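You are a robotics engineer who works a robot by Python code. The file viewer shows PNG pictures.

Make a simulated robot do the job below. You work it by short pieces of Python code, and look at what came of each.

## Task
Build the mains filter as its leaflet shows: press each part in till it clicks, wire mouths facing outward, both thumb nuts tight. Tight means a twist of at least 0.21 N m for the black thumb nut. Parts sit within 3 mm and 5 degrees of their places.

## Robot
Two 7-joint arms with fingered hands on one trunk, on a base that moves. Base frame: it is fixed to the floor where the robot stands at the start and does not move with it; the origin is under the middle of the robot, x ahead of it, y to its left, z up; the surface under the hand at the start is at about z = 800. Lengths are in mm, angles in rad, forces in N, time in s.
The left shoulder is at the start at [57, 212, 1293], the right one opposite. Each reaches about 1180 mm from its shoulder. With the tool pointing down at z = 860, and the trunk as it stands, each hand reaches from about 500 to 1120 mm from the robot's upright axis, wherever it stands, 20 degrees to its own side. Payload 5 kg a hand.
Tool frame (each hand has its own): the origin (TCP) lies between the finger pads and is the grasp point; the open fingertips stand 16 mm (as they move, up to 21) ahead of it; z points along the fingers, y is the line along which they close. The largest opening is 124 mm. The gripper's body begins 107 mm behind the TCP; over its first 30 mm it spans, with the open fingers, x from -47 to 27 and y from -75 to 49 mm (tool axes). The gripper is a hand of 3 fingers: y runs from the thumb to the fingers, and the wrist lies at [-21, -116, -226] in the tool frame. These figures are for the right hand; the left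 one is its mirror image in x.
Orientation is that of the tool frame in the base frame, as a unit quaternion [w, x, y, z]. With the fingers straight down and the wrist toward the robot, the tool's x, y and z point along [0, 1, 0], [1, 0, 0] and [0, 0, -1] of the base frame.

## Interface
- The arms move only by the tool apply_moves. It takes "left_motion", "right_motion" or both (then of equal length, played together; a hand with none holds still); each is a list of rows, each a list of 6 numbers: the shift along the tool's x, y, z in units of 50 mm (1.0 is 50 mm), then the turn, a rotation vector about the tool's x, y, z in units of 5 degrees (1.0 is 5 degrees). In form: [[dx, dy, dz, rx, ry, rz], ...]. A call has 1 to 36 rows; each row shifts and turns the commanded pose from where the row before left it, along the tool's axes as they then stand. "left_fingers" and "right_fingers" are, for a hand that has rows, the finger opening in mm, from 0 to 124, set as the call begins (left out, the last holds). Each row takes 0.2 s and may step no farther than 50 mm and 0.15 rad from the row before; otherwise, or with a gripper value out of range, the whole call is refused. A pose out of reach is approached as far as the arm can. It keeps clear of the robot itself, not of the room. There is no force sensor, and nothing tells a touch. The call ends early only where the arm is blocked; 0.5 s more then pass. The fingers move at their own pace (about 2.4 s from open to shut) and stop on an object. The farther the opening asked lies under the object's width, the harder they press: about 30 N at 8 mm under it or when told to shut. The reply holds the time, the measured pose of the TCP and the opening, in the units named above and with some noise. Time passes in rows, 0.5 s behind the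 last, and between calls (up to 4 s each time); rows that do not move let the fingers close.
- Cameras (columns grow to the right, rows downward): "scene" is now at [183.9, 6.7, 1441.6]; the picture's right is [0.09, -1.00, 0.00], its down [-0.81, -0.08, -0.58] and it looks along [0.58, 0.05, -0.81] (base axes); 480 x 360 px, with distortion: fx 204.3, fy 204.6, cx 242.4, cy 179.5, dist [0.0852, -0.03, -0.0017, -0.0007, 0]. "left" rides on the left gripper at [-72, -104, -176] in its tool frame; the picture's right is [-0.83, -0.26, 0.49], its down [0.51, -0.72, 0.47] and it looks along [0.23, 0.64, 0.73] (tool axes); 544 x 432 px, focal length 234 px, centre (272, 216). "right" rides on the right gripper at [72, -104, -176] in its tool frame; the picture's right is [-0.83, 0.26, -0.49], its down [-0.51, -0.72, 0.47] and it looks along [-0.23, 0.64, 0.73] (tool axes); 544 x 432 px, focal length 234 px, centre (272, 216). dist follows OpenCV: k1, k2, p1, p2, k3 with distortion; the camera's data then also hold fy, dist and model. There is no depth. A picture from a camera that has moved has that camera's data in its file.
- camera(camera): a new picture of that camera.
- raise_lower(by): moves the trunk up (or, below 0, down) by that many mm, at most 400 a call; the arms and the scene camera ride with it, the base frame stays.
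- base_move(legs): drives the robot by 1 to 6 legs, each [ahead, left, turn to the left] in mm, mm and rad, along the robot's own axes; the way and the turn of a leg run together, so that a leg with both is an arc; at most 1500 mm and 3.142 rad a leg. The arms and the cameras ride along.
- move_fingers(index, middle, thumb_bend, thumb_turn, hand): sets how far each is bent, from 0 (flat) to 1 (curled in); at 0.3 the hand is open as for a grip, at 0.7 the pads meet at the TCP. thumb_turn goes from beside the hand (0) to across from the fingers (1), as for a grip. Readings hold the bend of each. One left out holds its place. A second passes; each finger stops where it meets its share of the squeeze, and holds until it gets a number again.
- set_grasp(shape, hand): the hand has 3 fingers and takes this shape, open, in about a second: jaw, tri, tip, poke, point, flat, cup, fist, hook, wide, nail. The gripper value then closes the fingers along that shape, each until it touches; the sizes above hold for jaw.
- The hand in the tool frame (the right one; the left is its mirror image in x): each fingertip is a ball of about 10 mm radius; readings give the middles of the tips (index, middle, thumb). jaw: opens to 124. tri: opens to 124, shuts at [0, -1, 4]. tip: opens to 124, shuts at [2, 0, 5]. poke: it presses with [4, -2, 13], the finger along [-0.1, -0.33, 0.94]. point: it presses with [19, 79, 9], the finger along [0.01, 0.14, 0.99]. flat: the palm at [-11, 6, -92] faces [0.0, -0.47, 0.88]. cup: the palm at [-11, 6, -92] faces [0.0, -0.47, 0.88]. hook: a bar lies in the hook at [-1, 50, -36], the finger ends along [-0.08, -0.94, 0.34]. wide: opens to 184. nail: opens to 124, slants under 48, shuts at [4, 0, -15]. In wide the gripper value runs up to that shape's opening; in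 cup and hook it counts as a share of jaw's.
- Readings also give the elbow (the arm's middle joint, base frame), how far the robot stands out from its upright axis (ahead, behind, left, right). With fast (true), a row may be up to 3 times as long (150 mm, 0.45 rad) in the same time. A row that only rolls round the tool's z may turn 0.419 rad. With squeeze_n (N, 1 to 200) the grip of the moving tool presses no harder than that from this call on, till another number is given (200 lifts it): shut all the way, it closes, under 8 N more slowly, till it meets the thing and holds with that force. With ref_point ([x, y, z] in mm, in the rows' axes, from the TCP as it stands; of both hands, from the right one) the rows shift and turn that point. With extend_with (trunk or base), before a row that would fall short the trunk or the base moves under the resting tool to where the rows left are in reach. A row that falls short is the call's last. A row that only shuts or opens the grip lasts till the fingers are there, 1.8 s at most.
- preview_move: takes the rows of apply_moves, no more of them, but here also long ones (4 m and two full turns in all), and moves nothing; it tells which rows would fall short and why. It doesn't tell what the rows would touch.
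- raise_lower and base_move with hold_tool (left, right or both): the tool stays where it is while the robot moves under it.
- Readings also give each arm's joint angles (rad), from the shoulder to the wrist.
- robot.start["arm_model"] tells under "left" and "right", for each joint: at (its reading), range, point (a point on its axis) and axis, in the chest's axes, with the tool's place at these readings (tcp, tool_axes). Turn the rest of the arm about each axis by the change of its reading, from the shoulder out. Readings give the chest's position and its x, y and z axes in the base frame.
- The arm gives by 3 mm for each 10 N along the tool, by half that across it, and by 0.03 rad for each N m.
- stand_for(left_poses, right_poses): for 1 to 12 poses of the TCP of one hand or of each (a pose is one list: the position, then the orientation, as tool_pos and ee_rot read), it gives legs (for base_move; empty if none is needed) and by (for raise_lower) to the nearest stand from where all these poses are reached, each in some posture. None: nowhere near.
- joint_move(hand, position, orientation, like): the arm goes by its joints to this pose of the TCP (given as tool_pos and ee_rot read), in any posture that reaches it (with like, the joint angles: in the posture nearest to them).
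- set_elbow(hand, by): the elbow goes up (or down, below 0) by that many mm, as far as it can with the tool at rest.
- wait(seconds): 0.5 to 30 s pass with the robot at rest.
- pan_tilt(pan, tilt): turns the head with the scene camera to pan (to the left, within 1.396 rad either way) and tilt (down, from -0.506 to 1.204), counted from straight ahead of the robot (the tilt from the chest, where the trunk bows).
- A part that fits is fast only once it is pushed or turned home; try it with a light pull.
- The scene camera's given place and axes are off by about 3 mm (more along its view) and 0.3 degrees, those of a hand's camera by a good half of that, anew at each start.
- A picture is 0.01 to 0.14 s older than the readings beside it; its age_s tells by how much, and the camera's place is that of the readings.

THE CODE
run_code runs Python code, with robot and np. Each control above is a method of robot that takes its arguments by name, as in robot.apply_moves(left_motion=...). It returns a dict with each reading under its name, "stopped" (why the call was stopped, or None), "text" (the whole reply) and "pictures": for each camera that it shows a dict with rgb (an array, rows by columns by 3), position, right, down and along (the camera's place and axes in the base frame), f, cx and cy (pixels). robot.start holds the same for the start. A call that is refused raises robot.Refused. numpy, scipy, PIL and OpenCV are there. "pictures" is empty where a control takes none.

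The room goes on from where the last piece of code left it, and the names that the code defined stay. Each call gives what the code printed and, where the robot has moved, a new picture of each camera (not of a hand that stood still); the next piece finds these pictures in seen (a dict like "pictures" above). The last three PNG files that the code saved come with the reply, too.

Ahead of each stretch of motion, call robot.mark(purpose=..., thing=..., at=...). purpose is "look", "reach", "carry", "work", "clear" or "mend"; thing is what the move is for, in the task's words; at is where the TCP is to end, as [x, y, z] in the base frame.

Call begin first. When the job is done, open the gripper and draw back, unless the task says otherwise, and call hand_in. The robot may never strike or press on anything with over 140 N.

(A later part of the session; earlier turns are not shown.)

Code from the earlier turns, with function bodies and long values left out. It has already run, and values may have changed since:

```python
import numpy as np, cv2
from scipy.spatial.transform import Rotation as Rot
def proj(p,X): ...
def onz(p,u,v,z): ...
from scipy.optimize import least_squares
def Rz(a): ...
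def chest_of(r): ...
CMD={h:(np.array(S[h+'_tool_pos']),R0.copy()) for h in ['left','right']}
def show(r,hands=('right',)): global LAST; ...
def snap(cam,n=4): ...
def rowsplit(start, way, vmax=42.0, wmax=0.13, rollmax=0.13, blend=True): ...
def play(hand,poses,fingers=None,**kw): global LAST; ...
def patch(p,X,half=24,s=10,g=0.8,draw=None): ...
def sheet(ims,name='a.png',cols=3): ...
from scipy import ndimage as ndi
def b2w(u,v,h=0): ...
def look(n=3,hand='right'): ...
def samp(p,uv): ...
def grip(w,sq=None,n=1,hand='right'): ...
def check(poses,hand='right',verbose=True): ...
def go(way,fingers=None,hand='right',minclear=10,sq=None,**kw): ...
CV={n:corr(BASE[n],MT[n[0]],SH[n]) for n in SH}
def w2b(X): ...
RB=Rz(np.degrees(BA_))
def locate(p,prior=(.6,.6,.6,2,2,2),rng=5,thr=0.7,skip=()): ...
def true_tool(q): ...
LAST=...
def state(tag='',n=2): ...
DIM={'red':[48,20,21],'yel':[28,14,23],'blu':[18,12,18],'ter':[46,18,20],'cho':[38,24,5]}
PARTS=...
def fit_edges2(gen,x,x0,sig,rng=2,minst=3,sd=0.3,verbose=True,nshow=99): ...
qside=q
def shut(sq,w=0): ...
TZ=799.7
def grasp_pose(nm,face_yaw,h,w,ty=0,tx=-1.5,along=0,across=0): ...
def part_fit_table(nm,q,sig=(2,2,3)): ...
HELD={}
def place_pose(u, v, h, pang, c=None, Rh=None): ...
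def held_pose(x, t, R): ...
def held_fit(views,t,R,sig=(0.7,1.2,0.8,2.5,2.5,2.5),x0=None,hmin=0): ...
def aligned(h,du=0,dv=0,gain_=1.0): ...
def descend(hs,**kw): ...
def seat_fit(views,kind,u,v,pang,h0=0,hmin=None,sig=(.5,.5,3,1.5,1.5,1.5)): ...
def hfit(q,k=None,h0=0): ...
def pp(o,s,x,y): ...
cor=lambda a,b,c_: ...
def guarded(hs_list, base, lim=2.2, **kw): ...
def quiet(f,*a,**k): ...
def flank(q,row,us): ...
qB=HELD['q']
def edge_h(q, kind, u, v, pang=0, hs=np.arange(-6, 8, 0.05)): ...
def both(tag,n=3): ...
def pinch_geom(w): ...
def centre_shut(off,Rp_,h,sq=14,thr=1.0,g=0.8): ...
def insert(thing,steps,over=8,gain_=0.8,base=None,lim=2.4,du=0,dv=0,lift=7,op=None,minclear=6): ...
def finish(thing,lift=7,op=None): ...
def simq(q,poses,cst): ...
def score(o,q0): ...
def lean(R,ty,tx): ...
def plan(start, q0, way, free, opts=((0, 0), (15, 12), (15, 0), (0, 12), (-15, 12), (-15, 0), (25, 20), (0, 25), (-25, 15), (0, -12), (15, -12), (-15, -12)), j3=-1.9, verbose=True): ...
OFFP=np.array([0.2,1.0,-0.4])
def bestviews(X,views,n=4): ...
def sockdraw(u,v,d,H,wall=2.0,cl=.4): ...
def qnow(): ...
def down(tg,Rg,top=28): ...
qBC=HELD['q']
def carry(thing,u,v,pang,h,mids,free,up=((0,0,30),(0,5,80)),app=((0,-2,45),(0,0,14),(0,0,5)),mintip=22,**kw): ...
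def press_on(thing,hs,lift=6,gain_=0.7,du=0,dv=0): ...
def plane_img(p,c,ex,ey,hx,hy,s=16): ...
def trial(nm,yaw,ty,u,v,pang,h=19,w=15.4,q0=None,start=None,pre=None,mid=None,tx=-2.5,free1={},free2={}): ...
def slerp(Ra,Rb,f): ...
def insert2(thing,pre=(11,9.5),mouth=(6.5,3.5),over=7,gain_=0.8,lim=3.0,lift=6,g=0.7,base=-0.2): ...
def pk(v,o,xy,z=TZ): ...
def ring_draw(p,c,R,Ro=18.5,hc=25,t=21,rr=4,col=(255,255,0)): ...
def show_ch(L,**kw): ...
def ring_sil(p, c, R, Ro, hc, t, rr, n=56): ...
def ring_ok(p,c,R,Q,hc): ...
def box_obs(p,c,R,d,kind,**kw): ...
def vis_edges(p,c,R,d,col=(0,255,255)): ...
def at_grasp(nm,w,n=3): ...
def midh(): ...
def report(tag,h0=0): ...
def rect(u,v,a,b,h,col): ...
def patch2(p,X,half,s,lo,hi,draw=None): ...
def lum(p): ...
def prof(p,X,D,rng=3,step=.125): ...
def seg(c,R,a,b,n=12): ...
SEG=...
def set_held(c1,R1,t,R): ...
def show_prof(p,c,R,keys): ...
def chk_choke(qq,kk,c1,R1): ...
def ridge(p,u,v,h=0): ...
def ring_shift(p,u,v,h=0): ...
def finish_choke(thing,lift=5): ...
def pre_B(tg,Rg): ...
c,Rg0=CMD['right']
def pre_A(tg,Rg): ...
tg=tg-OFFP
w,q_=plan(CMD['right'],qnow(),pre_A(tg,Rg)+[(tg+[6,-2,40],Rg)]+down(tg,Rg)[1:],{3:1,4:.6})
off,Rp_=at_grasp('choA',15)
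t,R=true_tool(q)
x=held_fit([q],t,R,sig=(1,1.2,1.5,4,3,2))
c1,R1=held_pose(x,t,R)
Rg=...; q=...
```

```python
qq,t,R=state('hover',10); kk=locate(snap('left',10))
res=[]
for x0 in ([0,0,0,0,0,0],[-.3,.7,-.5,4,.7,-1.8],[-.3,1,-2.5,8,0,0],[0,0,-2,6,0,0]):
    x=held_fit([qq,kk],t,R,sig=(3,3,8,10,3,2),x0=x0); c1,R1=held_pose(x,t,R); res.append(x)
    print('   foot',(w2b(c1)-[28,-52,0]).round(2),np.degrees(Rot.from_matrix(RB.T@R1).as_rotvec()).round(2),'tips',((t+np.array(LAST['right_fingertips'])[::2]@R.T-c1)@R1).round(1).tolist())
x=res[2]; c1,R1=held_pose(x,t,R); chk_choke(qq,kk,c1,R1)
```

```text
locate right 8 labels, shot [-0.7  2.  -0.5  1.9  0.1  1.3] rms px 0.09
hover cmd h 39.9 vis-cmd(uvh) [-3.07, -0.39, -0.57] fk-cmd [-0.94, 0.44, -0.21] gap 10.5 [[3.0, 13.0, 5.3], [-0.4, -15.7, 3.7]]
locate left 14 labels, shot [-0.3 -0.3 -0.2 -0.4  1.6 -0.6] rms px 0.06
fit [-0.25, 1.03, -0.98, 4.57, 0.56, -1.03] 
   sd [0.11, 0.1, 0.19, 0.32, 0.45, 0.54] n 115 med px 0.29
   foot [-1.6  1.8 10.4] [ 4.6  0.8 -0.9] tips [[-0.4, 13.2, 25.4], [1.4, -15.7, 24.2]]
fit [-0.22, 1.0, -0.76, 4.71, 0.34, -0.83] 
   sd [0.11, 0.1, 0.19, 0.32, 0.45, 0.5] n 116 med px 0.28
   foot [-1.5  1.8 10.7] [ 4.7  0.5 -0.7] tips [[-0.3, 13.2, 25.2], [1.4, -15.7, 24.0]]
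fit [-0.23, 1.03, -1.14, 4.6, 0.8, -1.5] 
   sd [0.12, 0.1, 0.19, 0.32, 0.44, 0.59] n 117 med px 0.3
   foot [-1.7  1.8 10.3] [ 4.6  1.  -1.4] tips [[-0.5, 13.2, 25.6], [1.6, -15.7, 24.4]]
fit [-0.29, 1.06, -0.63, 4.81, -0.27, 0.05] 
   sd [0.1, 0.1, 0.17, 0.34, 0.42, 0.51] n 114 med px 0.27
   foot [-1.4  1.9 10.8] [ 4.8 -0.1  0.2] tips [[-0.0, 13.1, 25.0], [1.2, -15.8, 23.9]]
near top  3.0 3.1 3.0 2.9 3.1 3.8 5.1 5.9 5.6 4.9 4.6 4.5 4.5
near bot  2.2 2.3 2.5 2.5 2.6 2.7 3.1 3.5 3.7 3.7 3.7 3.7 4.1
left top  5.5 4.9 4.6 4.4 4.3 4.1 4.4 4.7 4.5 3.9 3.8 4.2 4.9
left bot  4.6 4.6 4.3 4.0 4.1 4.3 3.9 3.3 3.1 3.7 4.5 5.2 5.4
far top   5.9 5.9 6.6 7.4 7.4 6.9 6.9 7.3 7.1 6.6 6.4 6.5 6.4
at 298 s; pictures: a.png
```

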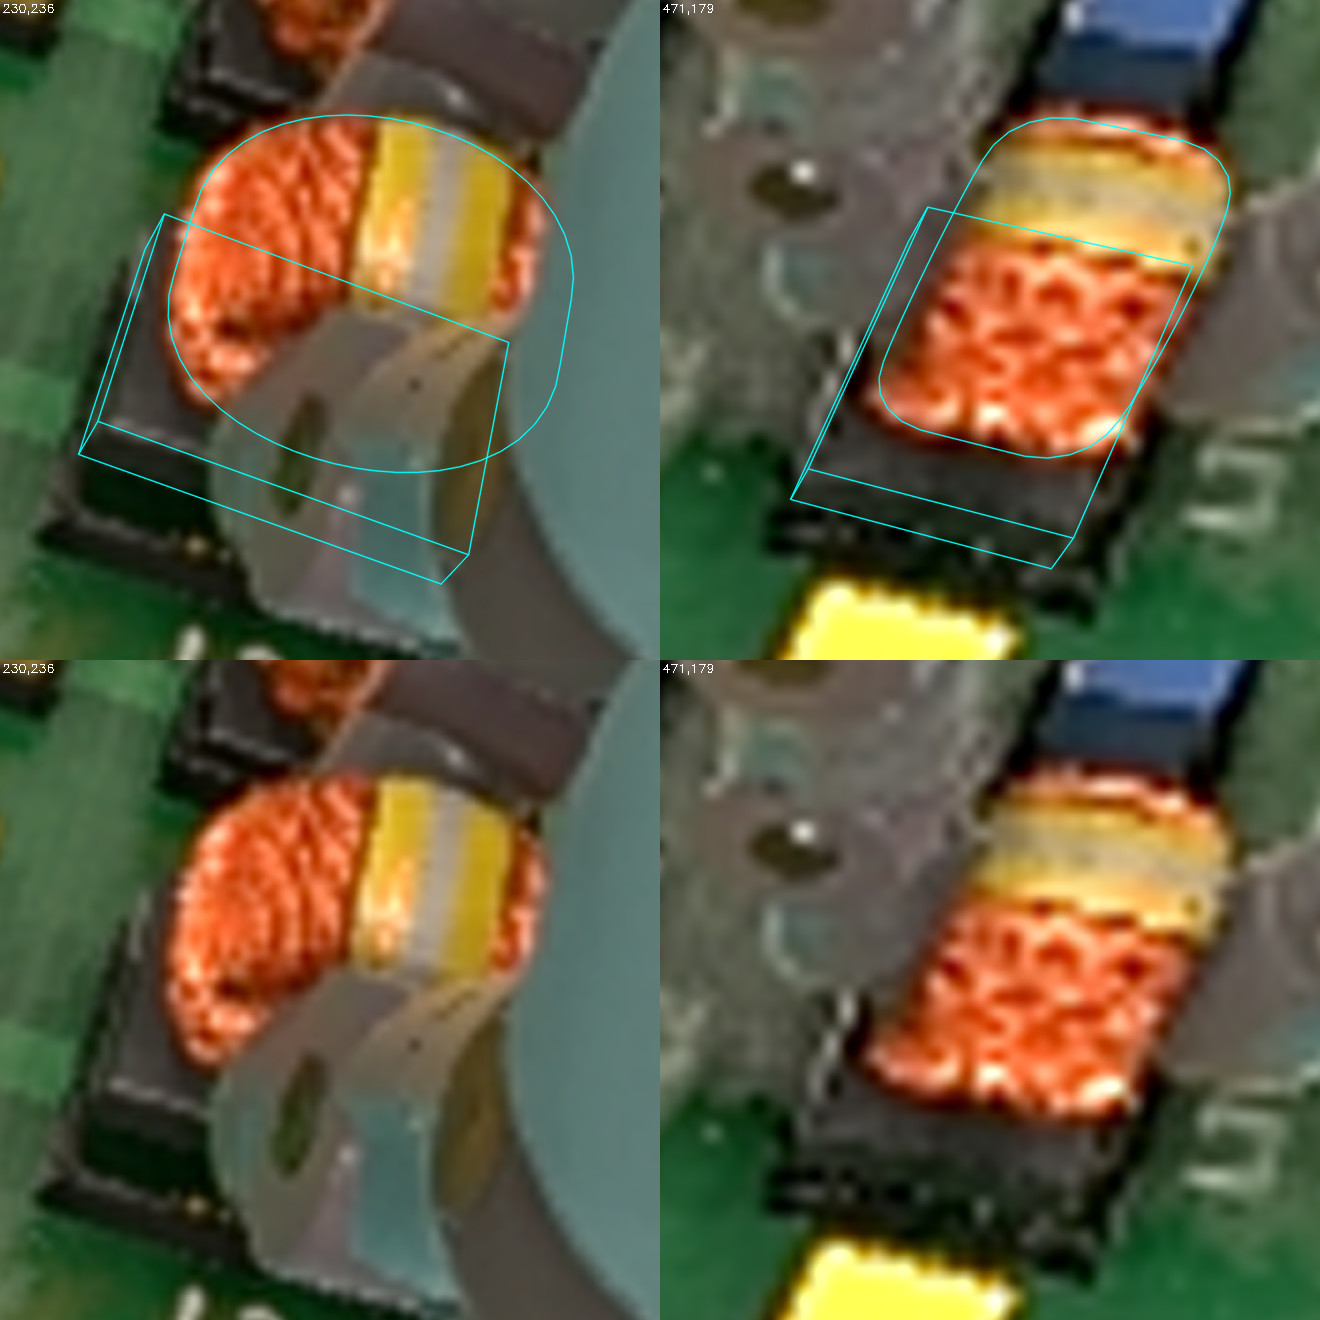

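```python
c1=b2w(28-1.5,-52+1.8,10.6); R1=RB@Rot.from_rotvec(np.radians([4.6,0.3,-0.5])).as_matrix(); set_held(c1,R1,t,R); HELD['uv']=(28,-52)
kw=dict(gain_=0.85,dv=.2)
ps=[aligned(9.5,gain_=.45,du=-.6,dv=.9),aligned(8,**kw),aligned(5.5,**kw),aligned(3,**kw)]; check(ps)
robot.mark(purpose='work',thing='press in the choke in L3',at=aligned(0)[0].tolist())
play('right',ps)
qq,t,R=state('mouth',10); kk=locate(snap('left',10)); c1,R1=held_pose(HELD['x'],t,R); print('foot by hand',(w2b(c1)-[28,-52,0]).round(2),'ridge',ridge(qq,28,-52))
chk_choke(qq,kk,c1,R1)
```

```text
clear min 37 at row 0/4 sphere 8; joint margin 0.64; end q [1.52, 0.54, -1.93, 1.81, 0.37, -0.93, 1.8] elbow [ 668. -523. 1239.]
locate right 6 labels, shot [-0.1  1.3  0.2  1.5  0.6  0.6] rms px 0.09
mouth cmd h 32.4 vis-cmd(uvh) [-3.12, -0.13, 0.78] fk-cmd [-1.44, 0.53, 1.0] gap 12.2 [[3.0, 13.0, 5.3], [1.0, -16.2, 3.0]]
locate left 13 labels, shot [ 0.1  0.2  0.3 -0.4 -0.3  0.1] rms px 0.06
foot by hand [-0.   0.6  4.3] ridge 3.15
near top  2.0 2.5 2.8 2.8 2.8 3.0 3.9 5.2 6.0 5.7 4.9 4.5 4.4
near bot  3.0 3.4 4.1 4.4 4.1 3.3 2.7 2.8 3.3 3.6 3.7 3.7 3.7
left top  5.4 4.8 4.4 4.2 4.0 3.9 3.9 3.8 3.4 2.9 2.9 3.5 4.2
left bot  4.4 4.5 4.2 3.7 3.4 3.3 3.1 2.9 2.9 3.4 4.0 4.5 4.9
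far top   5.9 6.2 6.0 5.5 5.2 5.6 6.0 6.0 5.6 5.4 5.5 5.7 5.9
at 299 s; pictures: scene, right, a.png
```

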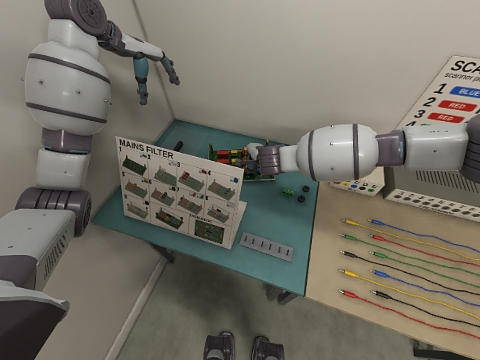

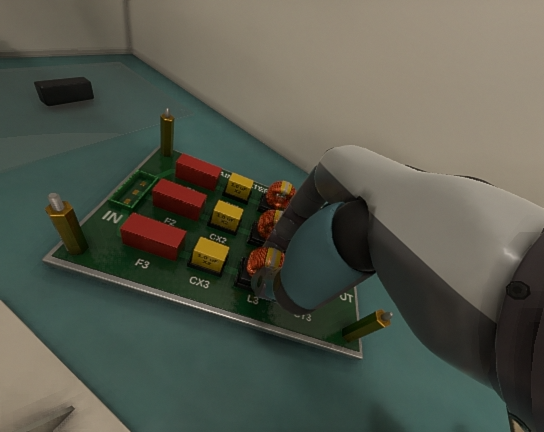

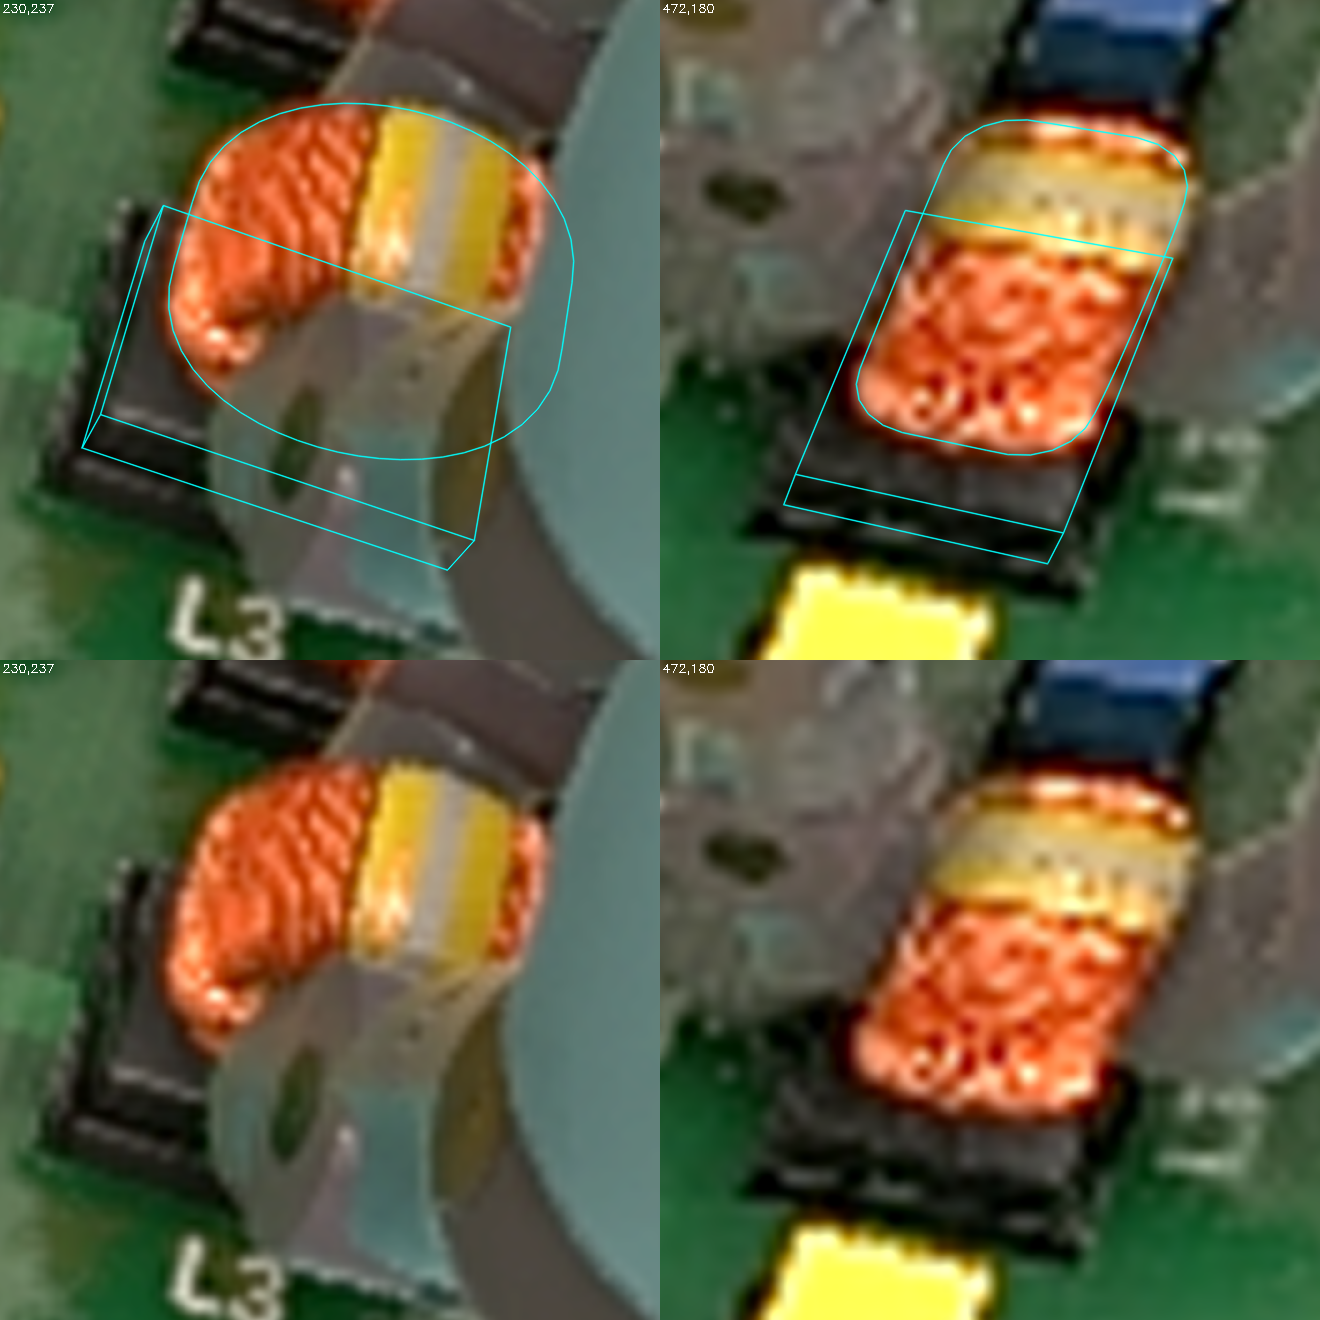

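```python
kw=dict(gain_=0.85,dv=-.1)
play('right',[aligned(1,**kw),aligned(-1,**kw),aligned(-2.5,**kw)])
qq,t,R=state('floor',10); kk=locate(snap('left',10)); c1,R1=held_pose(HELD['x'],t,R); rd=ridge(qq,28,-52); print('foot by hand',(w2b(c1)-[28,-52,0]).round(2),'ridge',rd,'L2',ridge(qq,28,0),'ring',ring_shift(qq,28,-52),ring_shift(kk,28,-52))
if rd<1.5:
    play('right',[aligned(-5.5,**kw),aligned(-8.5,**kw)])
    qq,kk,t,R=both('pressed',8); finish_choke('choke in L3')
else: chk_choke(qq,kk,b2w(28,-52,0),RB)
```

```text
locate right 6 labels, shot [-0.4  2.6  0.7  2.   0.4  1.3] rms px 0.09
floor cmd h 26.9 vis-cmd(uvh) [-3.33, 0.44, 1.63] fk-cmd [-2.16, -0.49, 0.96] gap 11.8 [[3.0, 12.3, 3.1], [0.9, -15.2, 3.3]]
locate left 12 labels, shot [ 0.   0.2  0.3 -0.4 -0.3  0.3] rms px 0.05
foot by hand [-0.2  0.7 -0.3] ridge 0.65 L2 0.65 ring [0.2, -0.99] [-0.01, -0.63]
locate right 6 labels, shot [-0.4  2.3  2.4  3.   0.7  0.5] rms px 0.09
pressed cmd h 20.9 vis-cmd(uvh) [-3.35, 0.19, 6.72] fk-cmd [-2.62, -0.41, 8.51] gap 11.9 [[3.1, 12.0, 3.9], [1.0, -14.0, 2.7]]
locate right 6 labels, shot [-0.3  1.8  0.1  1.6  0.5  0.2] rms px 0.08
eased cmd h 27.3 vis-cmd(uvh) [-3.26, 0.17, 1.5] fk-cmd [-2.2, 0.89, 4.29] gap 11.4 [[3.2, 13.7, 4.9], [1.0, -15.1, 3.8]]
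locate right 6 labels, shot [-1.1  1.5 -0.5  0.5  0.6  1. ] rms px 0.09
light pull cmd h 32.3 vis-cmd(uvh) [-2.95, 0.54, -0.92] fk-cmd [-0.96, 0.34, 0.62] gap 12.6 [[2.4, 14.8, 5.3], [-0.1, -17.7, 3.8]]
hand rose 2.6
pressed ridge px 0.55 ring px right [0.1, -0.74] left [0.09, -0.71]
eased ridge px 0.75 ring px right [0.11, -0.84] left [-0.22, -0.57]
pull ridge px 0.85 ring px right [0.46, -0.84] left [0.13, -0.64]
at 303 s; pictures: scene, a.png
```

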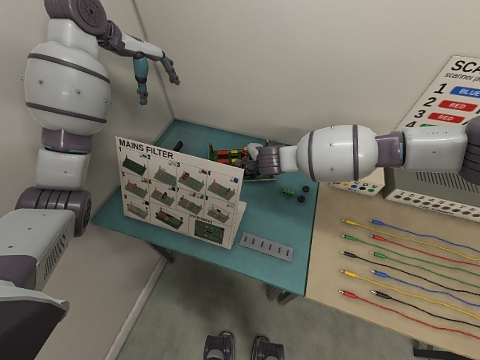

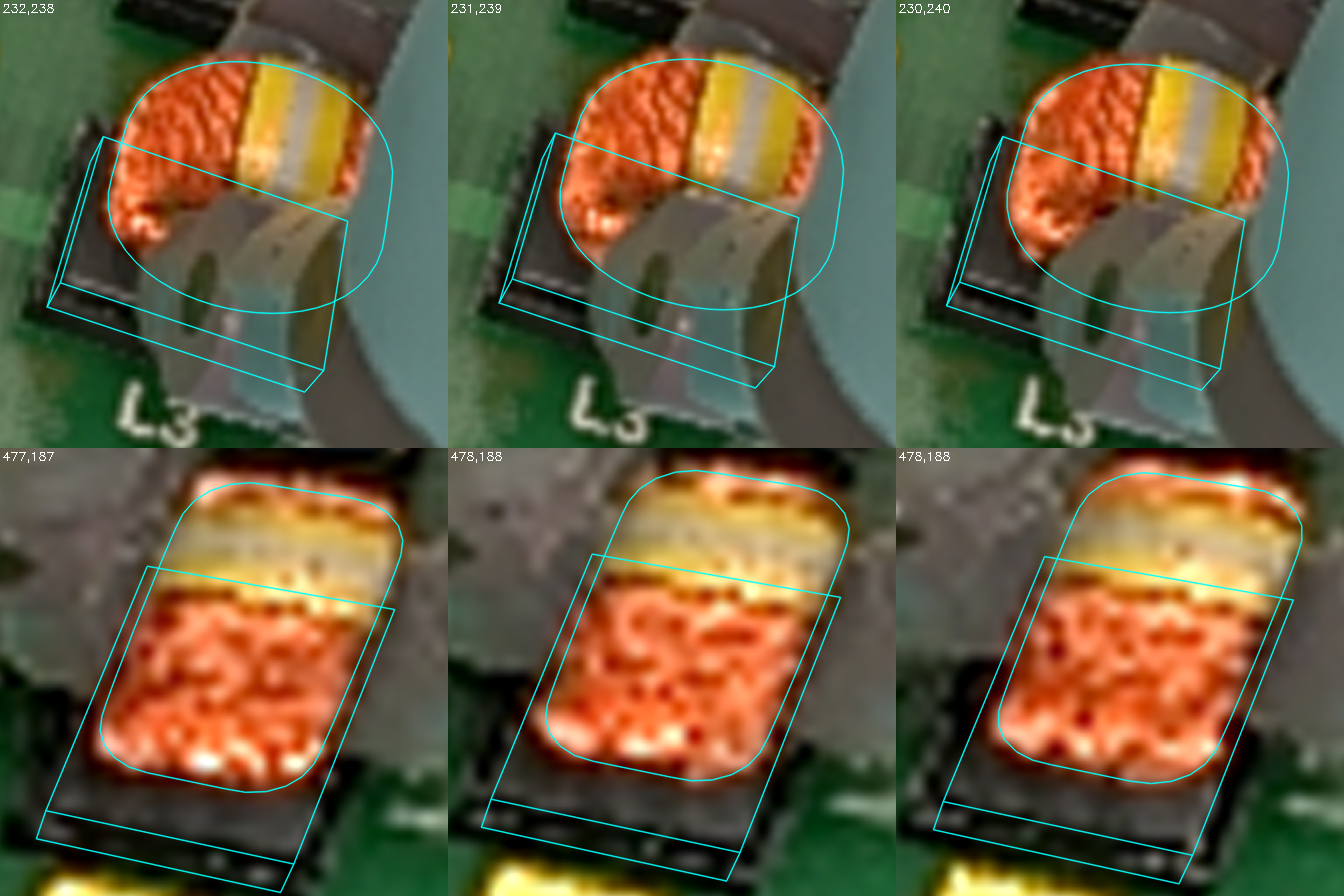

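```python
PARTS['choA'][0]='done'
ims=[]
for nm,vs_ in (('grn',('yelB','yelC','choA')),('ora',('bluB','choC','yelB'))):
    _,x,y,a=PARTS[nm]; cc=np.array([x,y,TZ])
    for v in vs_: ims.append(patch(CV[v],cc+[0,0,10],40,5,.6,vis_edges(CV[v],cc,Rz(a),DIM[nm])[:0]))
sheet(ims,cols=3)
c,Rg0=CMD['right']; cst=chest_of(LAST)
def pre_G(tg,Rg): return [(c+[0,0,6],Rg0),(c+[0,0,22],Rg0),(c+[4,-8,68],Rg0),(np.array([775,-140,915.]),slerp(Rg0,Rg,.75))]
for tx in (-2.5,4,10):
  for ty in (-10,0,10,20):
    print(tx,end=' ')
    trial('grn',85.5,ty,-124,0,-90,h=15,w=45,tx=tx,q0=qnow(),start=CMD['right'],pre=pre_G,mid=lambda tg,Rg,T:[(np.array([810,-70,930.]),slerp(Rg,T[1],.4)),(np.array([830,70,935.]),slerp(Rg,T[1],.85))],free1={3:1},free2={2:1,3:1})
```

```text
-2.5 grn yaw 85.5 ty -10 | reach 16 [43.7  0.2  0.2  0.2] end clear 82 [ 1.7  0.8 -2.3  1.9  0.7 -0.2  0.4] | carry 14 [-15.    0.2   0.2   0.2] end clear -15 [ 1.5  0.1 -1.8  1.4  0.6 -1.3  1.5] True
-2.5 grn yaw 85.5 ty 0 | reach 16 [45.9  0.3  0.3  0.3] end clear 81 [ 1.7  0.8 -2.2  1.8  1.8 -0.3 -0.5] | carry 14 [0.6 0.3 0.5 0.3] end clear 3 [ 1.5  0.1 -1.8  1.5  0.5 -1.1  1.6] True
-2.5 grn yaw 85.5 ty 10 | reach 16 [48.   0.3  0.3  0.5] end clear 74 [ 1.5  0.8 -2.   1.7  2.  -0.5 -0.8] | carry 14 [14.2  0.3  0.6  0.2] end clear 18 [ 1.5  0.2 -1.9  1.5  0.5 -1.   1.7] True
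-2.5 grn yaw 85.5 ty 20 | reach 16 [50.1  0.3  0.3  0.5] end clear 60 [ 1.5  0.8 -1.9  1.6  2.2 -0.7 -0.9] | carry 16 [29.5  0.2  0.3  0.4] end clear 35 [ 1.7  0.2 -2.2  1.5  0.5 -0.7  2.1] True
4 grn yaw 85.5 ty -10 | reach 16 [44.8  0.2  0.2  0.3] end clear 94 [ 1.8  0.8 -2.3  1.9  0.9 -0.3  0.3] | carry 14 [11.8  0.2  0.2  0.3] end clear 12 [ 1.6  0.  -1.9  1.3  0.8 -1.2  1.5] True
4 grn yaw 85.5 ty 0 | reach 16 [47.   0.3  0.2  0.3] end clear 94 [ 1.7  0.8 -2.2  1.8  1.6 -0.3 -0.3] | carry 14 [25.3  0.3  0.3  0.3] end clear 25 [ 1.6  0.1 -2.   1.4  0.8 -1.   1.6] True
4 grn yaw 85.5 ty 10 | reach 16 [49.1  0.3  0.3  0.6] end clear 87 [ 1.6  0.8 -2.   1.7  1.9 -0.5 -0.6] | carry 14 [38.3  0.3  0.4  0.4] end clear 38 [ 1.7  0.1 -2.1  1.5  0.8 -0.8  1.8] True
4 grn yaw 85.5 ty 20 | reach 16 [51.2  0.4  0.3  0.6] end clear 72 [ 1.5  0.8 -1.9  1.6  2.1 -0.7 -0.7] | carry 18 [50.   0.3  0.3  0.6] end clear 53 [ 1.7  0.2 -2.2  1.5  0.7 -0.6  2. ] True
10 grn yaw 85.5 ty -10 | reach 16 [45.9  0.2  0.2  0.4] end clear 104 [ 1.8  0.7 -2.3  1.9  1.  -0.4  0.2] | carry 14 [35.9  0.2  0.2  0.4] end clear 36 [ 1.6 -0.  -2.   1.3  1.  -1.1  1.4] True
10 grn yaw 85.5 ty 0 | reach 16 [48.1  0.3  0.2  0.5] end clear 103 [ 1.8  0.7 -2.2  1.8  1.5 -0.5 -0.2] | carry 14 [49.3  0.3  0.2  0.5] end clear 49 [ 1.7  0.  -2.1  1.3  1.  -1.   1.5] True
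10 grn yaw 85.5 ty 10 | reach 16 [50.1  0.4  0.2  0.6] end clear 96 [ 1.7  0.7 -2.1  1.7  1.8 -0.6 -0.5] | carry 14 [61.1  0.4  0.3  0.5] end clear 61 [ 1.7  0.1 -2.2  1.4  1.  -0.7  1.7] True
10 grn yaw 85.5 ty 20 | reach 16 [52.2  0.4  0.3  0.6] end clear 82 [ 1.6  0.7 -2.   1.5  2.  -0.8 -0.6] | carry 15 [71.5  0.4  0.3  0.5] end clear 72 [ 1.7  0.2 -2.1  1.4  0.9 -0.6  1.7] True
at 303 s; pictures: a.png
```

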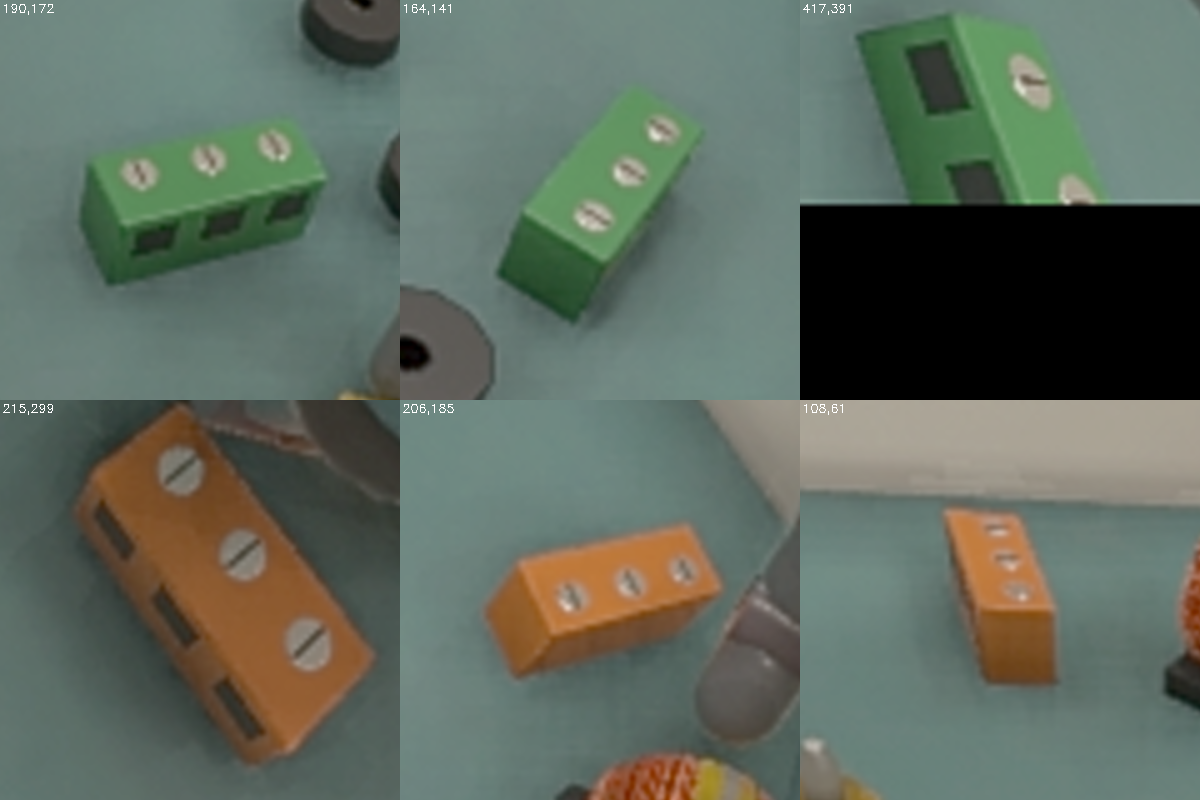

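```python
def cyl_draw(p,c,r,h,col=(0,255,255),r2=None):
    th=np.linspace(0,2*np.pi,49); o=[]
    for z in (0,h): o.append((c+np.c_[r*np.cos(th),r*np.sin(th),np.full(49,z)],col))
    if r2: o.append((c+np.c_[r2*np.cos(th),r2*np.sin(th),np.full(49,h)],(255,255,0)))
    return o
def cyl_pts(p,c,r,h,n=40):
    th=np.linspace(0,2*np.pi,n,endpoint=False); N=np.c_[np.cos(th),np.sin(th),np.zeros(n)]; T=np.c_[-np.sin(th),np.cos(th),np.zeros(n)]
    f=N@(p['position']-c)/np.linalg.norm((p['position']-c)[:2])
    near=f>0.25; far=f<-0.1
    return np.vstack([N[near],N[far]+[0,0,1]]),np.vstack([T[near],T[far]])
NUT={'n1':[788,-265],'n2':[736,-255]}
p=CV['yelC']
for n,uv in (('n1',(218,250)),('n2',(164,211))): NUT[n]=onz(p,*uv,TZ+11)[:2].tolist()
print(NUT)
nv=[('n1',CV['yelC']),('n2',CV['yelC']),('n1',CV['yelB']),('n1',qBC),('n2',qBC),('n1',qB),('n2',qB),('n2',qside),('n1',qside)]
x=np.r_[13,11,NUT['n1'],NUT['n2']]; x0=x.copy()
for rg in (3,2,1.3):
    OB=[]
    for n,p in nv:
        i=2 if n=='n1' else 4; c_=np.r_[x[i:i+2],TZ]; U,T=cyl_pts(p,c_,x[0],x[1]); uv=proj(p,c_+U*[x[0],x[0],x[1]]); cc=proj(p,c_+[0,0,x[1]/2])[0]; dv=cc-uv; dv/=np.linalg.norm(dv,axis=1)[:,None]
        a=samp(p,(uv+dv*2)[None])[0]; b=samp(p,(uv-dv*2.5)[None])[0]; ok=(a.sum(1)<170)&(b[:,1]-b[:,0]>8)
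        if ok.sum()>3: OB.append((i,p,U[ok],T[ok]))
    x=fit_edges2(lambda y:[(p,np.r_[y[i:i+2],TZ]+U*[y[0],y[0],y[1]],T,None) for i,p,U,T in OB],x,x0,[3,3,5,5,5,5],rng=rg,verbose=rg<1.5)
NUT={'n1':x[2:4],'n2':x[4:6]}; NR,NH=x[:2]
sheet([patch2(p,np.r_[NUT[n],TZ+5],25,8,0,140,cyl_draw(p,np.r_[NUT[n],TZ],NR,NH)) for n,p in nv],cols=3)
```

```text
{'n1': [794.5031267912386, -265.0763262718224], 'n2': [739.5149908663874, -253.8237185403429]}
fit [12.26, 15.33, 794.82, -265.99, 741.21, -254.71] 
   sd [0.06, 0.13, 0.09, 0.08, 0.08, 0.08] n 262 med px 0.41
at 303 s; pictures: a.png
```

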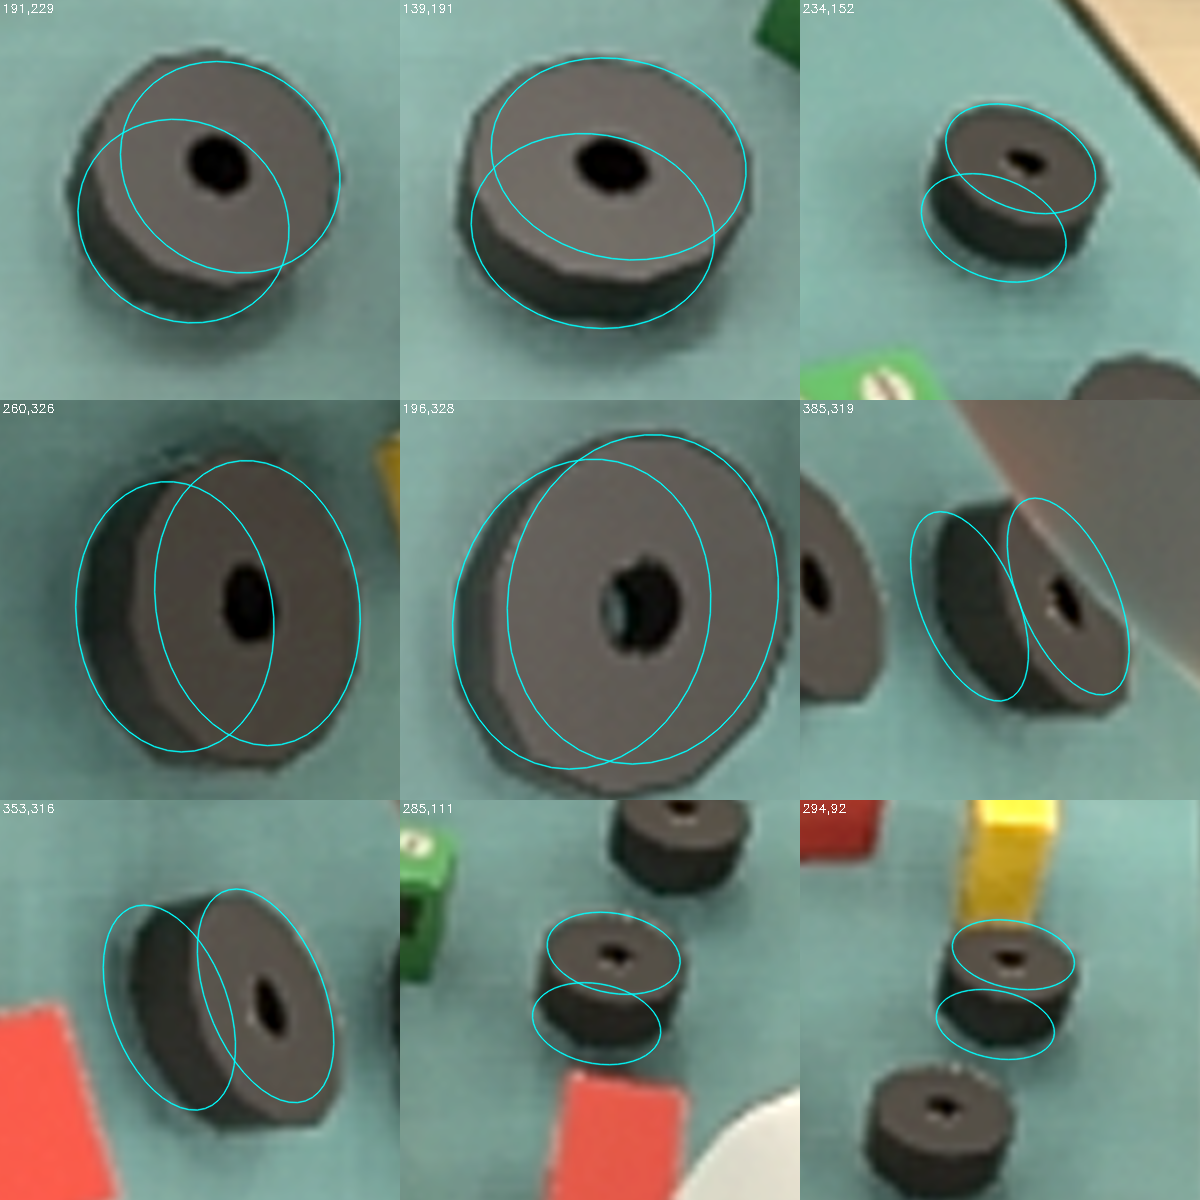

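```python
def hole_c(p,X,half=7):
    u,v=proj(p,X)[0]; x0,y0=int(round(u))-half,int(round(v))-half; g=np.asarray(p['rgb'],float)[y0:y0+2*half+1,x0:x0+2*half+1].mean(2)
    top=np.median(g); w=np.clip(top*.75-g,0,None); lab,n=ndi.label(w>top*.15); 
    if n==0: return None
    cs=ndi.center_of_mass(w,lab,range(1,n+1)); i=int(np.argmin([np.hypot(c[0]-half,c[1]-half) for c in cs])); m=ndi.binary_dilation(lab==i+1); cy,cx=ndi.center_of_mass(w*m); return np.array([x0+cx,y0+cy])
for n in ('n1','n2'):
    L=[(p,hole_c(p,np.r_[NUT[n],TZ+14.5],6)) for m,p in nv if m==n and not(p is qBC and n=='n2') and not(p is qB and n=='n1')]
    f=least_squares(lambda X:np.concatenate([proj(p,X)[0]-uv for p,uv in L]),np.r_[NUT[n],TZ+14]); print(n,f.x.round(1),'h',round(f.x[2]-TZ,1),f.fun.round(1)); NUT[n]=f.x[:2]
x=np.r_[13.5,4,14.5,NUT['n1'],NUT['n2']]; x0=x.copy()
def loc(U,y): return np.c_[U[:,:2]*y[0],y[1]+U[:,2]*(y[2]-y[1])]
for rg in (2.5,2,1.3):
    OB=[]
    for n,p in nv:
        i=3 if n=='n1' else 5; c_=np.r_[x[i:i+2],TZ]; th=np.linspace(0,2*np.pi,48,endpoint=False); N=np.c_[np.cos(th),np.sin(th),np.zeros(48)]; T=np.c_[-np.sin(th),np.cos(th),np.zeros(48)]
        f=N@(p['position']-c_)/np.linalg.norm((p['position']-c_)[:2]); U=np.vstack([N[f>.15],N[f<-.05]+[0,0,1],N[f>.4]+[0,0,1]]); T=np.vstack([T[f>.15],T[f<-.05],T[f>.4]])
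        uv=proj(p,c_+loc(U,x)); cc=proj(p,c_+[0,0,10])[0]; dv=cc-uv; dv/=np.linalg.norm(dv,axis=1)[:,None]; ok=samp(p,(uv+dv*2)[None])[0].sum(1)<190
        OB.append((i,p,U[ok],T[ok]))
    x=fit_edges2(lambda y:[(p,np.r_[y[i:i+2],TZ]+loc(U,y),T,None) for i,p,U,T in OB],x,x0,[2,3,.6,1,1,1,1],rng=rg,verbose=rg<1.5)
NUT={'n1':x[3:5],'n2':x[5:7]}; NR,NZ0,NH=x[:3]
sheet([patch2(p,np.r_[NUT[n],TZ+8],25,8,0,140,cyl_draw(p,np.r_[NUT[n],TZ+NZ0],NR,NH-NZ0,r2=3.2)) for n,p in nv],cols=3)
```

```text
n1 [ 793.6 -266.4  814.7] h 15.0 [ 0.2 -0.2 -0.1  0.2 -0.1  0.   0.5  0.1]
n2 [ 740.9 -256.2  815. ] h 15.3 [ 0.1 -0.1 -0.2 -0.3  0.7  0.1]
fit [13.48, 5.03, 14.88, 793.67, -266.39, 740.98, -255.79] 
   sd [0.02, 0.07, 0.05, 0.05, 0.04, 0.04, 0.04] n 558 med px 0.2
at 303 s; pictures: a.png
```

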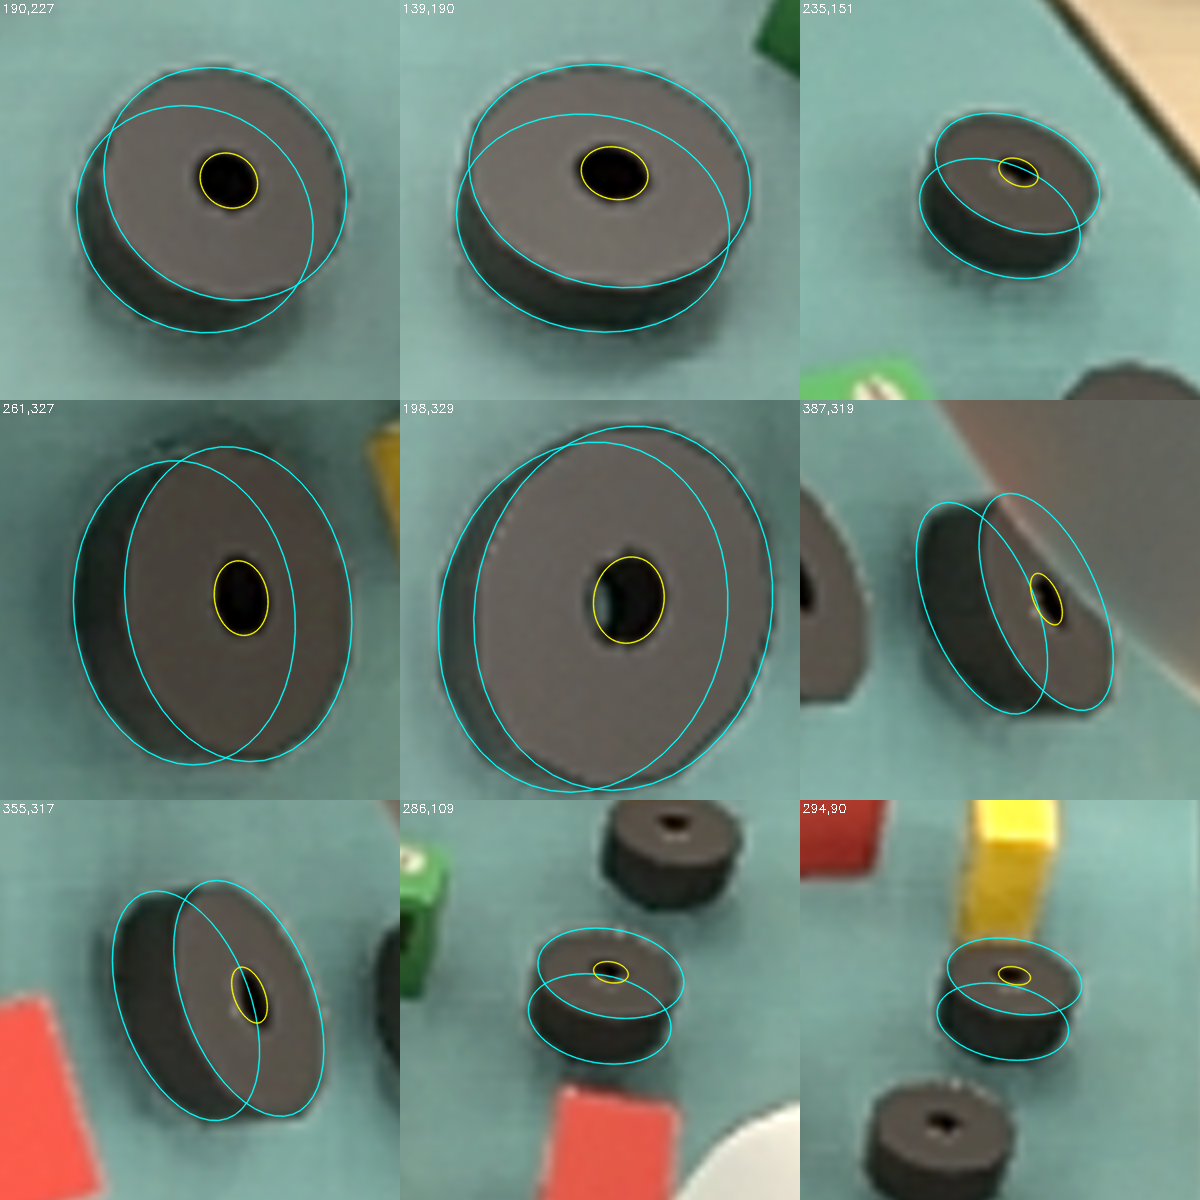

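```python
PARTS['grn'][1:]=part_fit_table('grn',CV['yelC'])[0][:2].tolist()+[PARTS['grn'][3]]; print(PARTS['grn'])
tg,Rg,P=grasp_pose('grn',85.5,16,45,19,-1,along=1.8,across=0); tg=tg-OFFP+[1.2,0,0]
way=pre_G(tg,Rg)+[(tg+[0,0,45],Rg),(tg+[0,0,22],Rg),(tg+[0,0,17],Rg)]
w,q_=plan(CMD['right'],qnow(),way,{3:1})
robot.mark(purpose='clear',thing='choke in L3',at=CMD['right'][0].tolist())
grip(24,12)
robot.mark(purpose='reach',thing='green terminal',at=tg.tolist())
ps=rowsplit(CMD['right'],w); print(len(ps),check(ps))
n0=3
r=play('right',ps[:n0]); r=play('right',ps[n0:],fingers=52) if False else r
```

```text
fit [753.66, -200.41, -93.05] 
   sd [0.1, 0.11, 0.31] n 46 med px 0.18
['grn', 753.6596804662471, -200.41358365566413, -94.48529419734074]
lean (0, 25) clear 50 margin 0.33 maxstep 0.31 min|j6| 0.51 [1.51, 0.83, -1.88, 1.6, 2.18, -0.69, -0.83] ok True
clear min 39 at row 0/16 sphere 8; joint margin 0.33; end q [1.51, 0.83, -1.88, 1.6, 2.18, -0.69, -0.83] elbow [ 616. -650. 1258.]
16 39.22044629284983
at 306 s; pictures: scene, right
```

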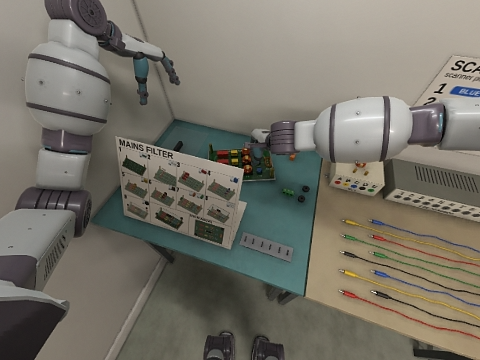

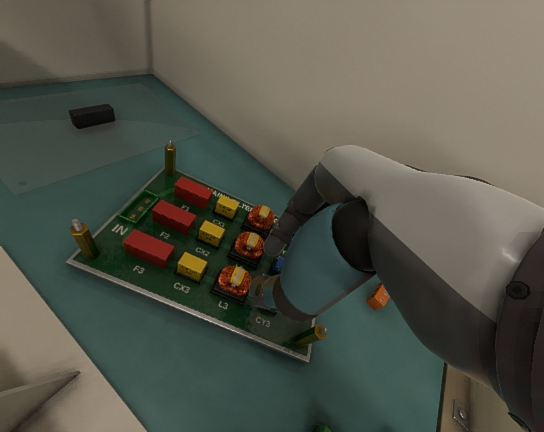

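```python
qv=locate(look(8)); CV['chokes']=qv; kv=locate(snap('left',8)); CV['chokesL']=kv
print('ridge',[ridge(qv,28,v) for v in (52,0,-52)],'ring',[ring_shift(qv,28,v) for v in (52,0,-52)],'left',[ring_shift(kv,28,v) for v in (52,0,-52)])
for v in (52,0,-52): print(v,quiet(seat_fit,[qv,kv],'cho',28,v,0,0,sig=(.7,.7,4,1,1,1)).round(2),quiet(seat_fit,[qv,kv],'yel',-24,v,0,0,sig=(.7,.7,4,1,1,1)).round(2))
r=play('right',ps[n0:],fingers=52); show(r,('right',))
off,Rp_=at_grasp('grn',45)
```

```text
locate right 9 labels, shot [-0.3  0.9 -0.3  0.4  0.7  1.7] rms px 0.08
locate left 16 labels, shot [-0.6 -0.7 -0.3 -0.3  2.5 -0.2] rms px 0.05
ridge [0.65, 0.45, 0.45] ring [[0.15, -0.27], [0.09, -0.81], [0.43, -1.06]] left [[-0.38, -0.44], [-0.35, -0.4], [-0.02, -0.78]]
52 [ 0.1  0.4  0.7 -0.3  0.1 -2.3] [-0.2  4.   1.5  9.1 -0.3 -0. ]
0 [-0.2  2.5  1.5  3.2 -0.2  3.2] [-0.1  0.6  0.8  2.2 -0.1 -0.5]
-52 [ 0.  -0.7  1.8 -2.1  0.  -1.1] [-0.   0.9  1.4  2.5 -0.1 -0.7]
t=308.7 stopped=None
 right pos [757.5, -199.4, 836.1] gap 50.7 shape tip tips [[0.2, 35.3, 5.2], [-14.0, -4.6, -56.9], [0.3, -36.6, 3.2]]
   q [1.464, 0.838, -1.81, 1.599, 2.126, -0.721, -0.796] elbow [610.2, -651.9, 1241.6]
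locate right 3 labels, shot [ 0.3  0.2  0.2  0.1 -0.2 -1.7] rms px 0.15
fit [754.28, -200.78, -95.34] 
   sd [0.13, 0.17, 0.47] n 27 med px 0.31
pinch middle in the part frame [-0.6 -0.9 33.2] true-cmd [ 0.6  1.2 -0.2] tips 71.9
at 309 s; pictures: scene, right, a.png
```

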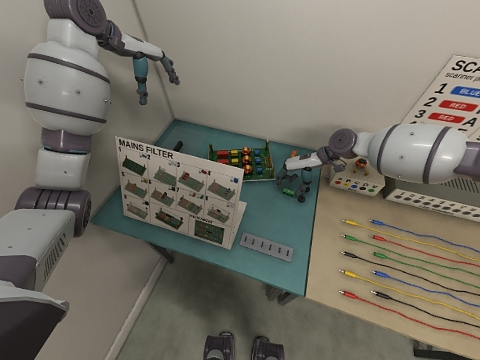

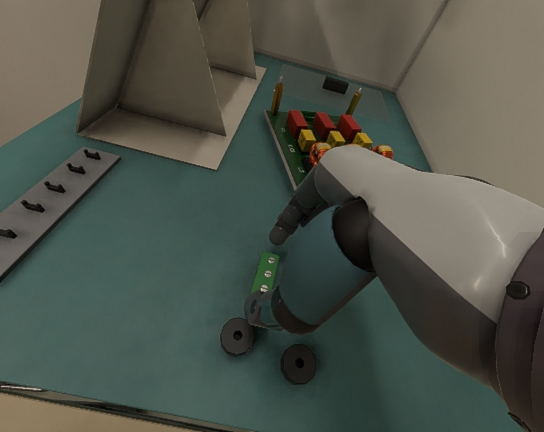

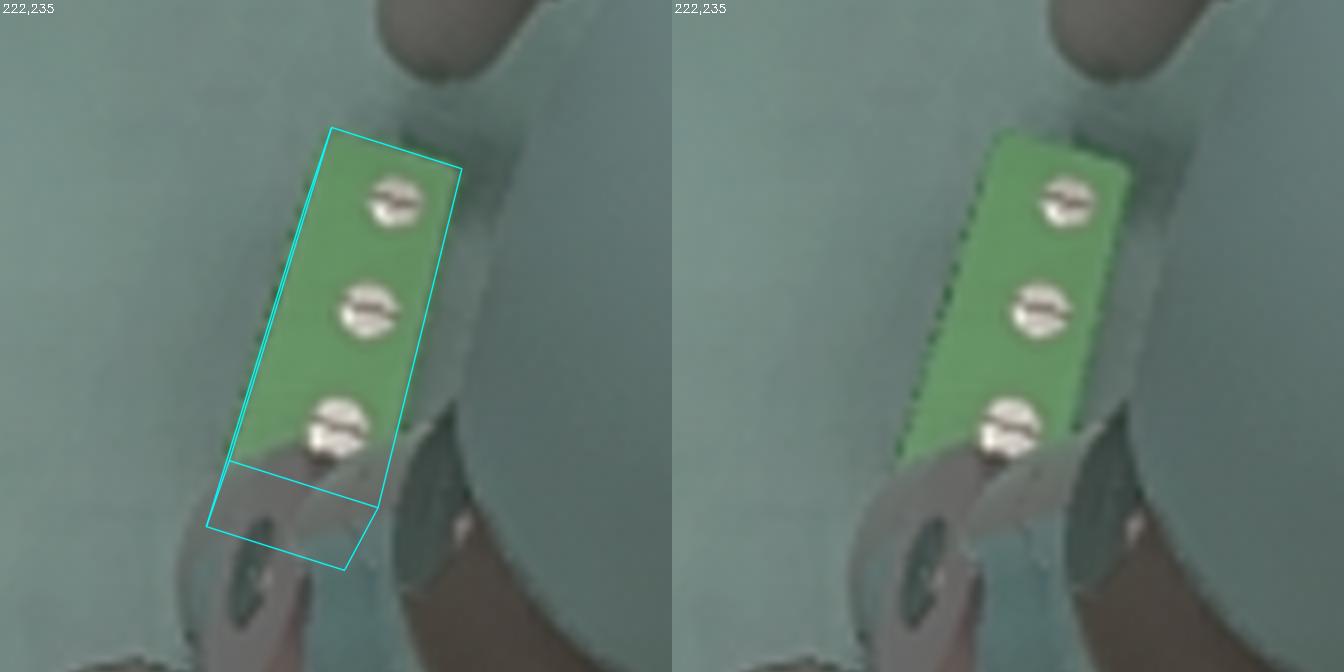

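```python
def pinch_geom(w):
    d=w+15.; ix=np.interp(w,[12,20,30,45],[2.9,2.7,1.8,0.7]); return np.array([(ix+.2)/2,-0.8,4.0]),np.degrees(np.arctan2(ix if w>25 else 3.0,d))
q=HELD['q']; t,R=true_tool(q); print('nut seen at',onz(q,*hole_c(q,np.r_[NUT['n2'],TZ+15],7),TZ+15))
m,dy=pinch_geom(45); cG=t+R@HELD['c']; want=cG+[1.5,1.8,17]; R2=Rz(1.3)@R
dl=want-(t+R2@m); print(dl); c,Rg=CMD['right']; Rg2=Rz(1.3)@Rg
play('right',[(c+dl*[.8,.8,.3],Rg2),(c+dl*[1,1,.7],Rg2),(c+dl,Rg2)])
PARTS['grn'][1:]=[cG[0],cG[1],-95.0]
off,Rp_=at_grasp('grn',45); print('nut seen at',onz(HELD['q'],*hole_c(HELD['q'],np.r_[NUT['n2'],TZ+15],7),TZ+15))
if abs(off[2]-17)<2.5 and abs(off[1])<3: shut(12)
```

```text
nut seen at [ 740.7 -256.5  814.7]
[  1.5   1.2 -15.9]
locate right 3 labels, shot [-0.2  0.2 -0.  -0.4 -0.1  0. ] rms px 0.06
fit [754.01, -200.78, -95.14] 
   sd [0.08, 0.11, 0.29] n 38 med px 0.2
pinch middle in the part frame [-1.4  0.7 18.7] true-cmd [-0.4  0.7  1.5] tips 71.9
nut seen at [ 740.3 -257.   814.7]
shut [60.4 60.4] gap 41.9 [[0.6, 29.9, 4.8], [0.0, -30.5, 2.5]] t 311.4
at 311 s; pictures: scene, right, a.png
```

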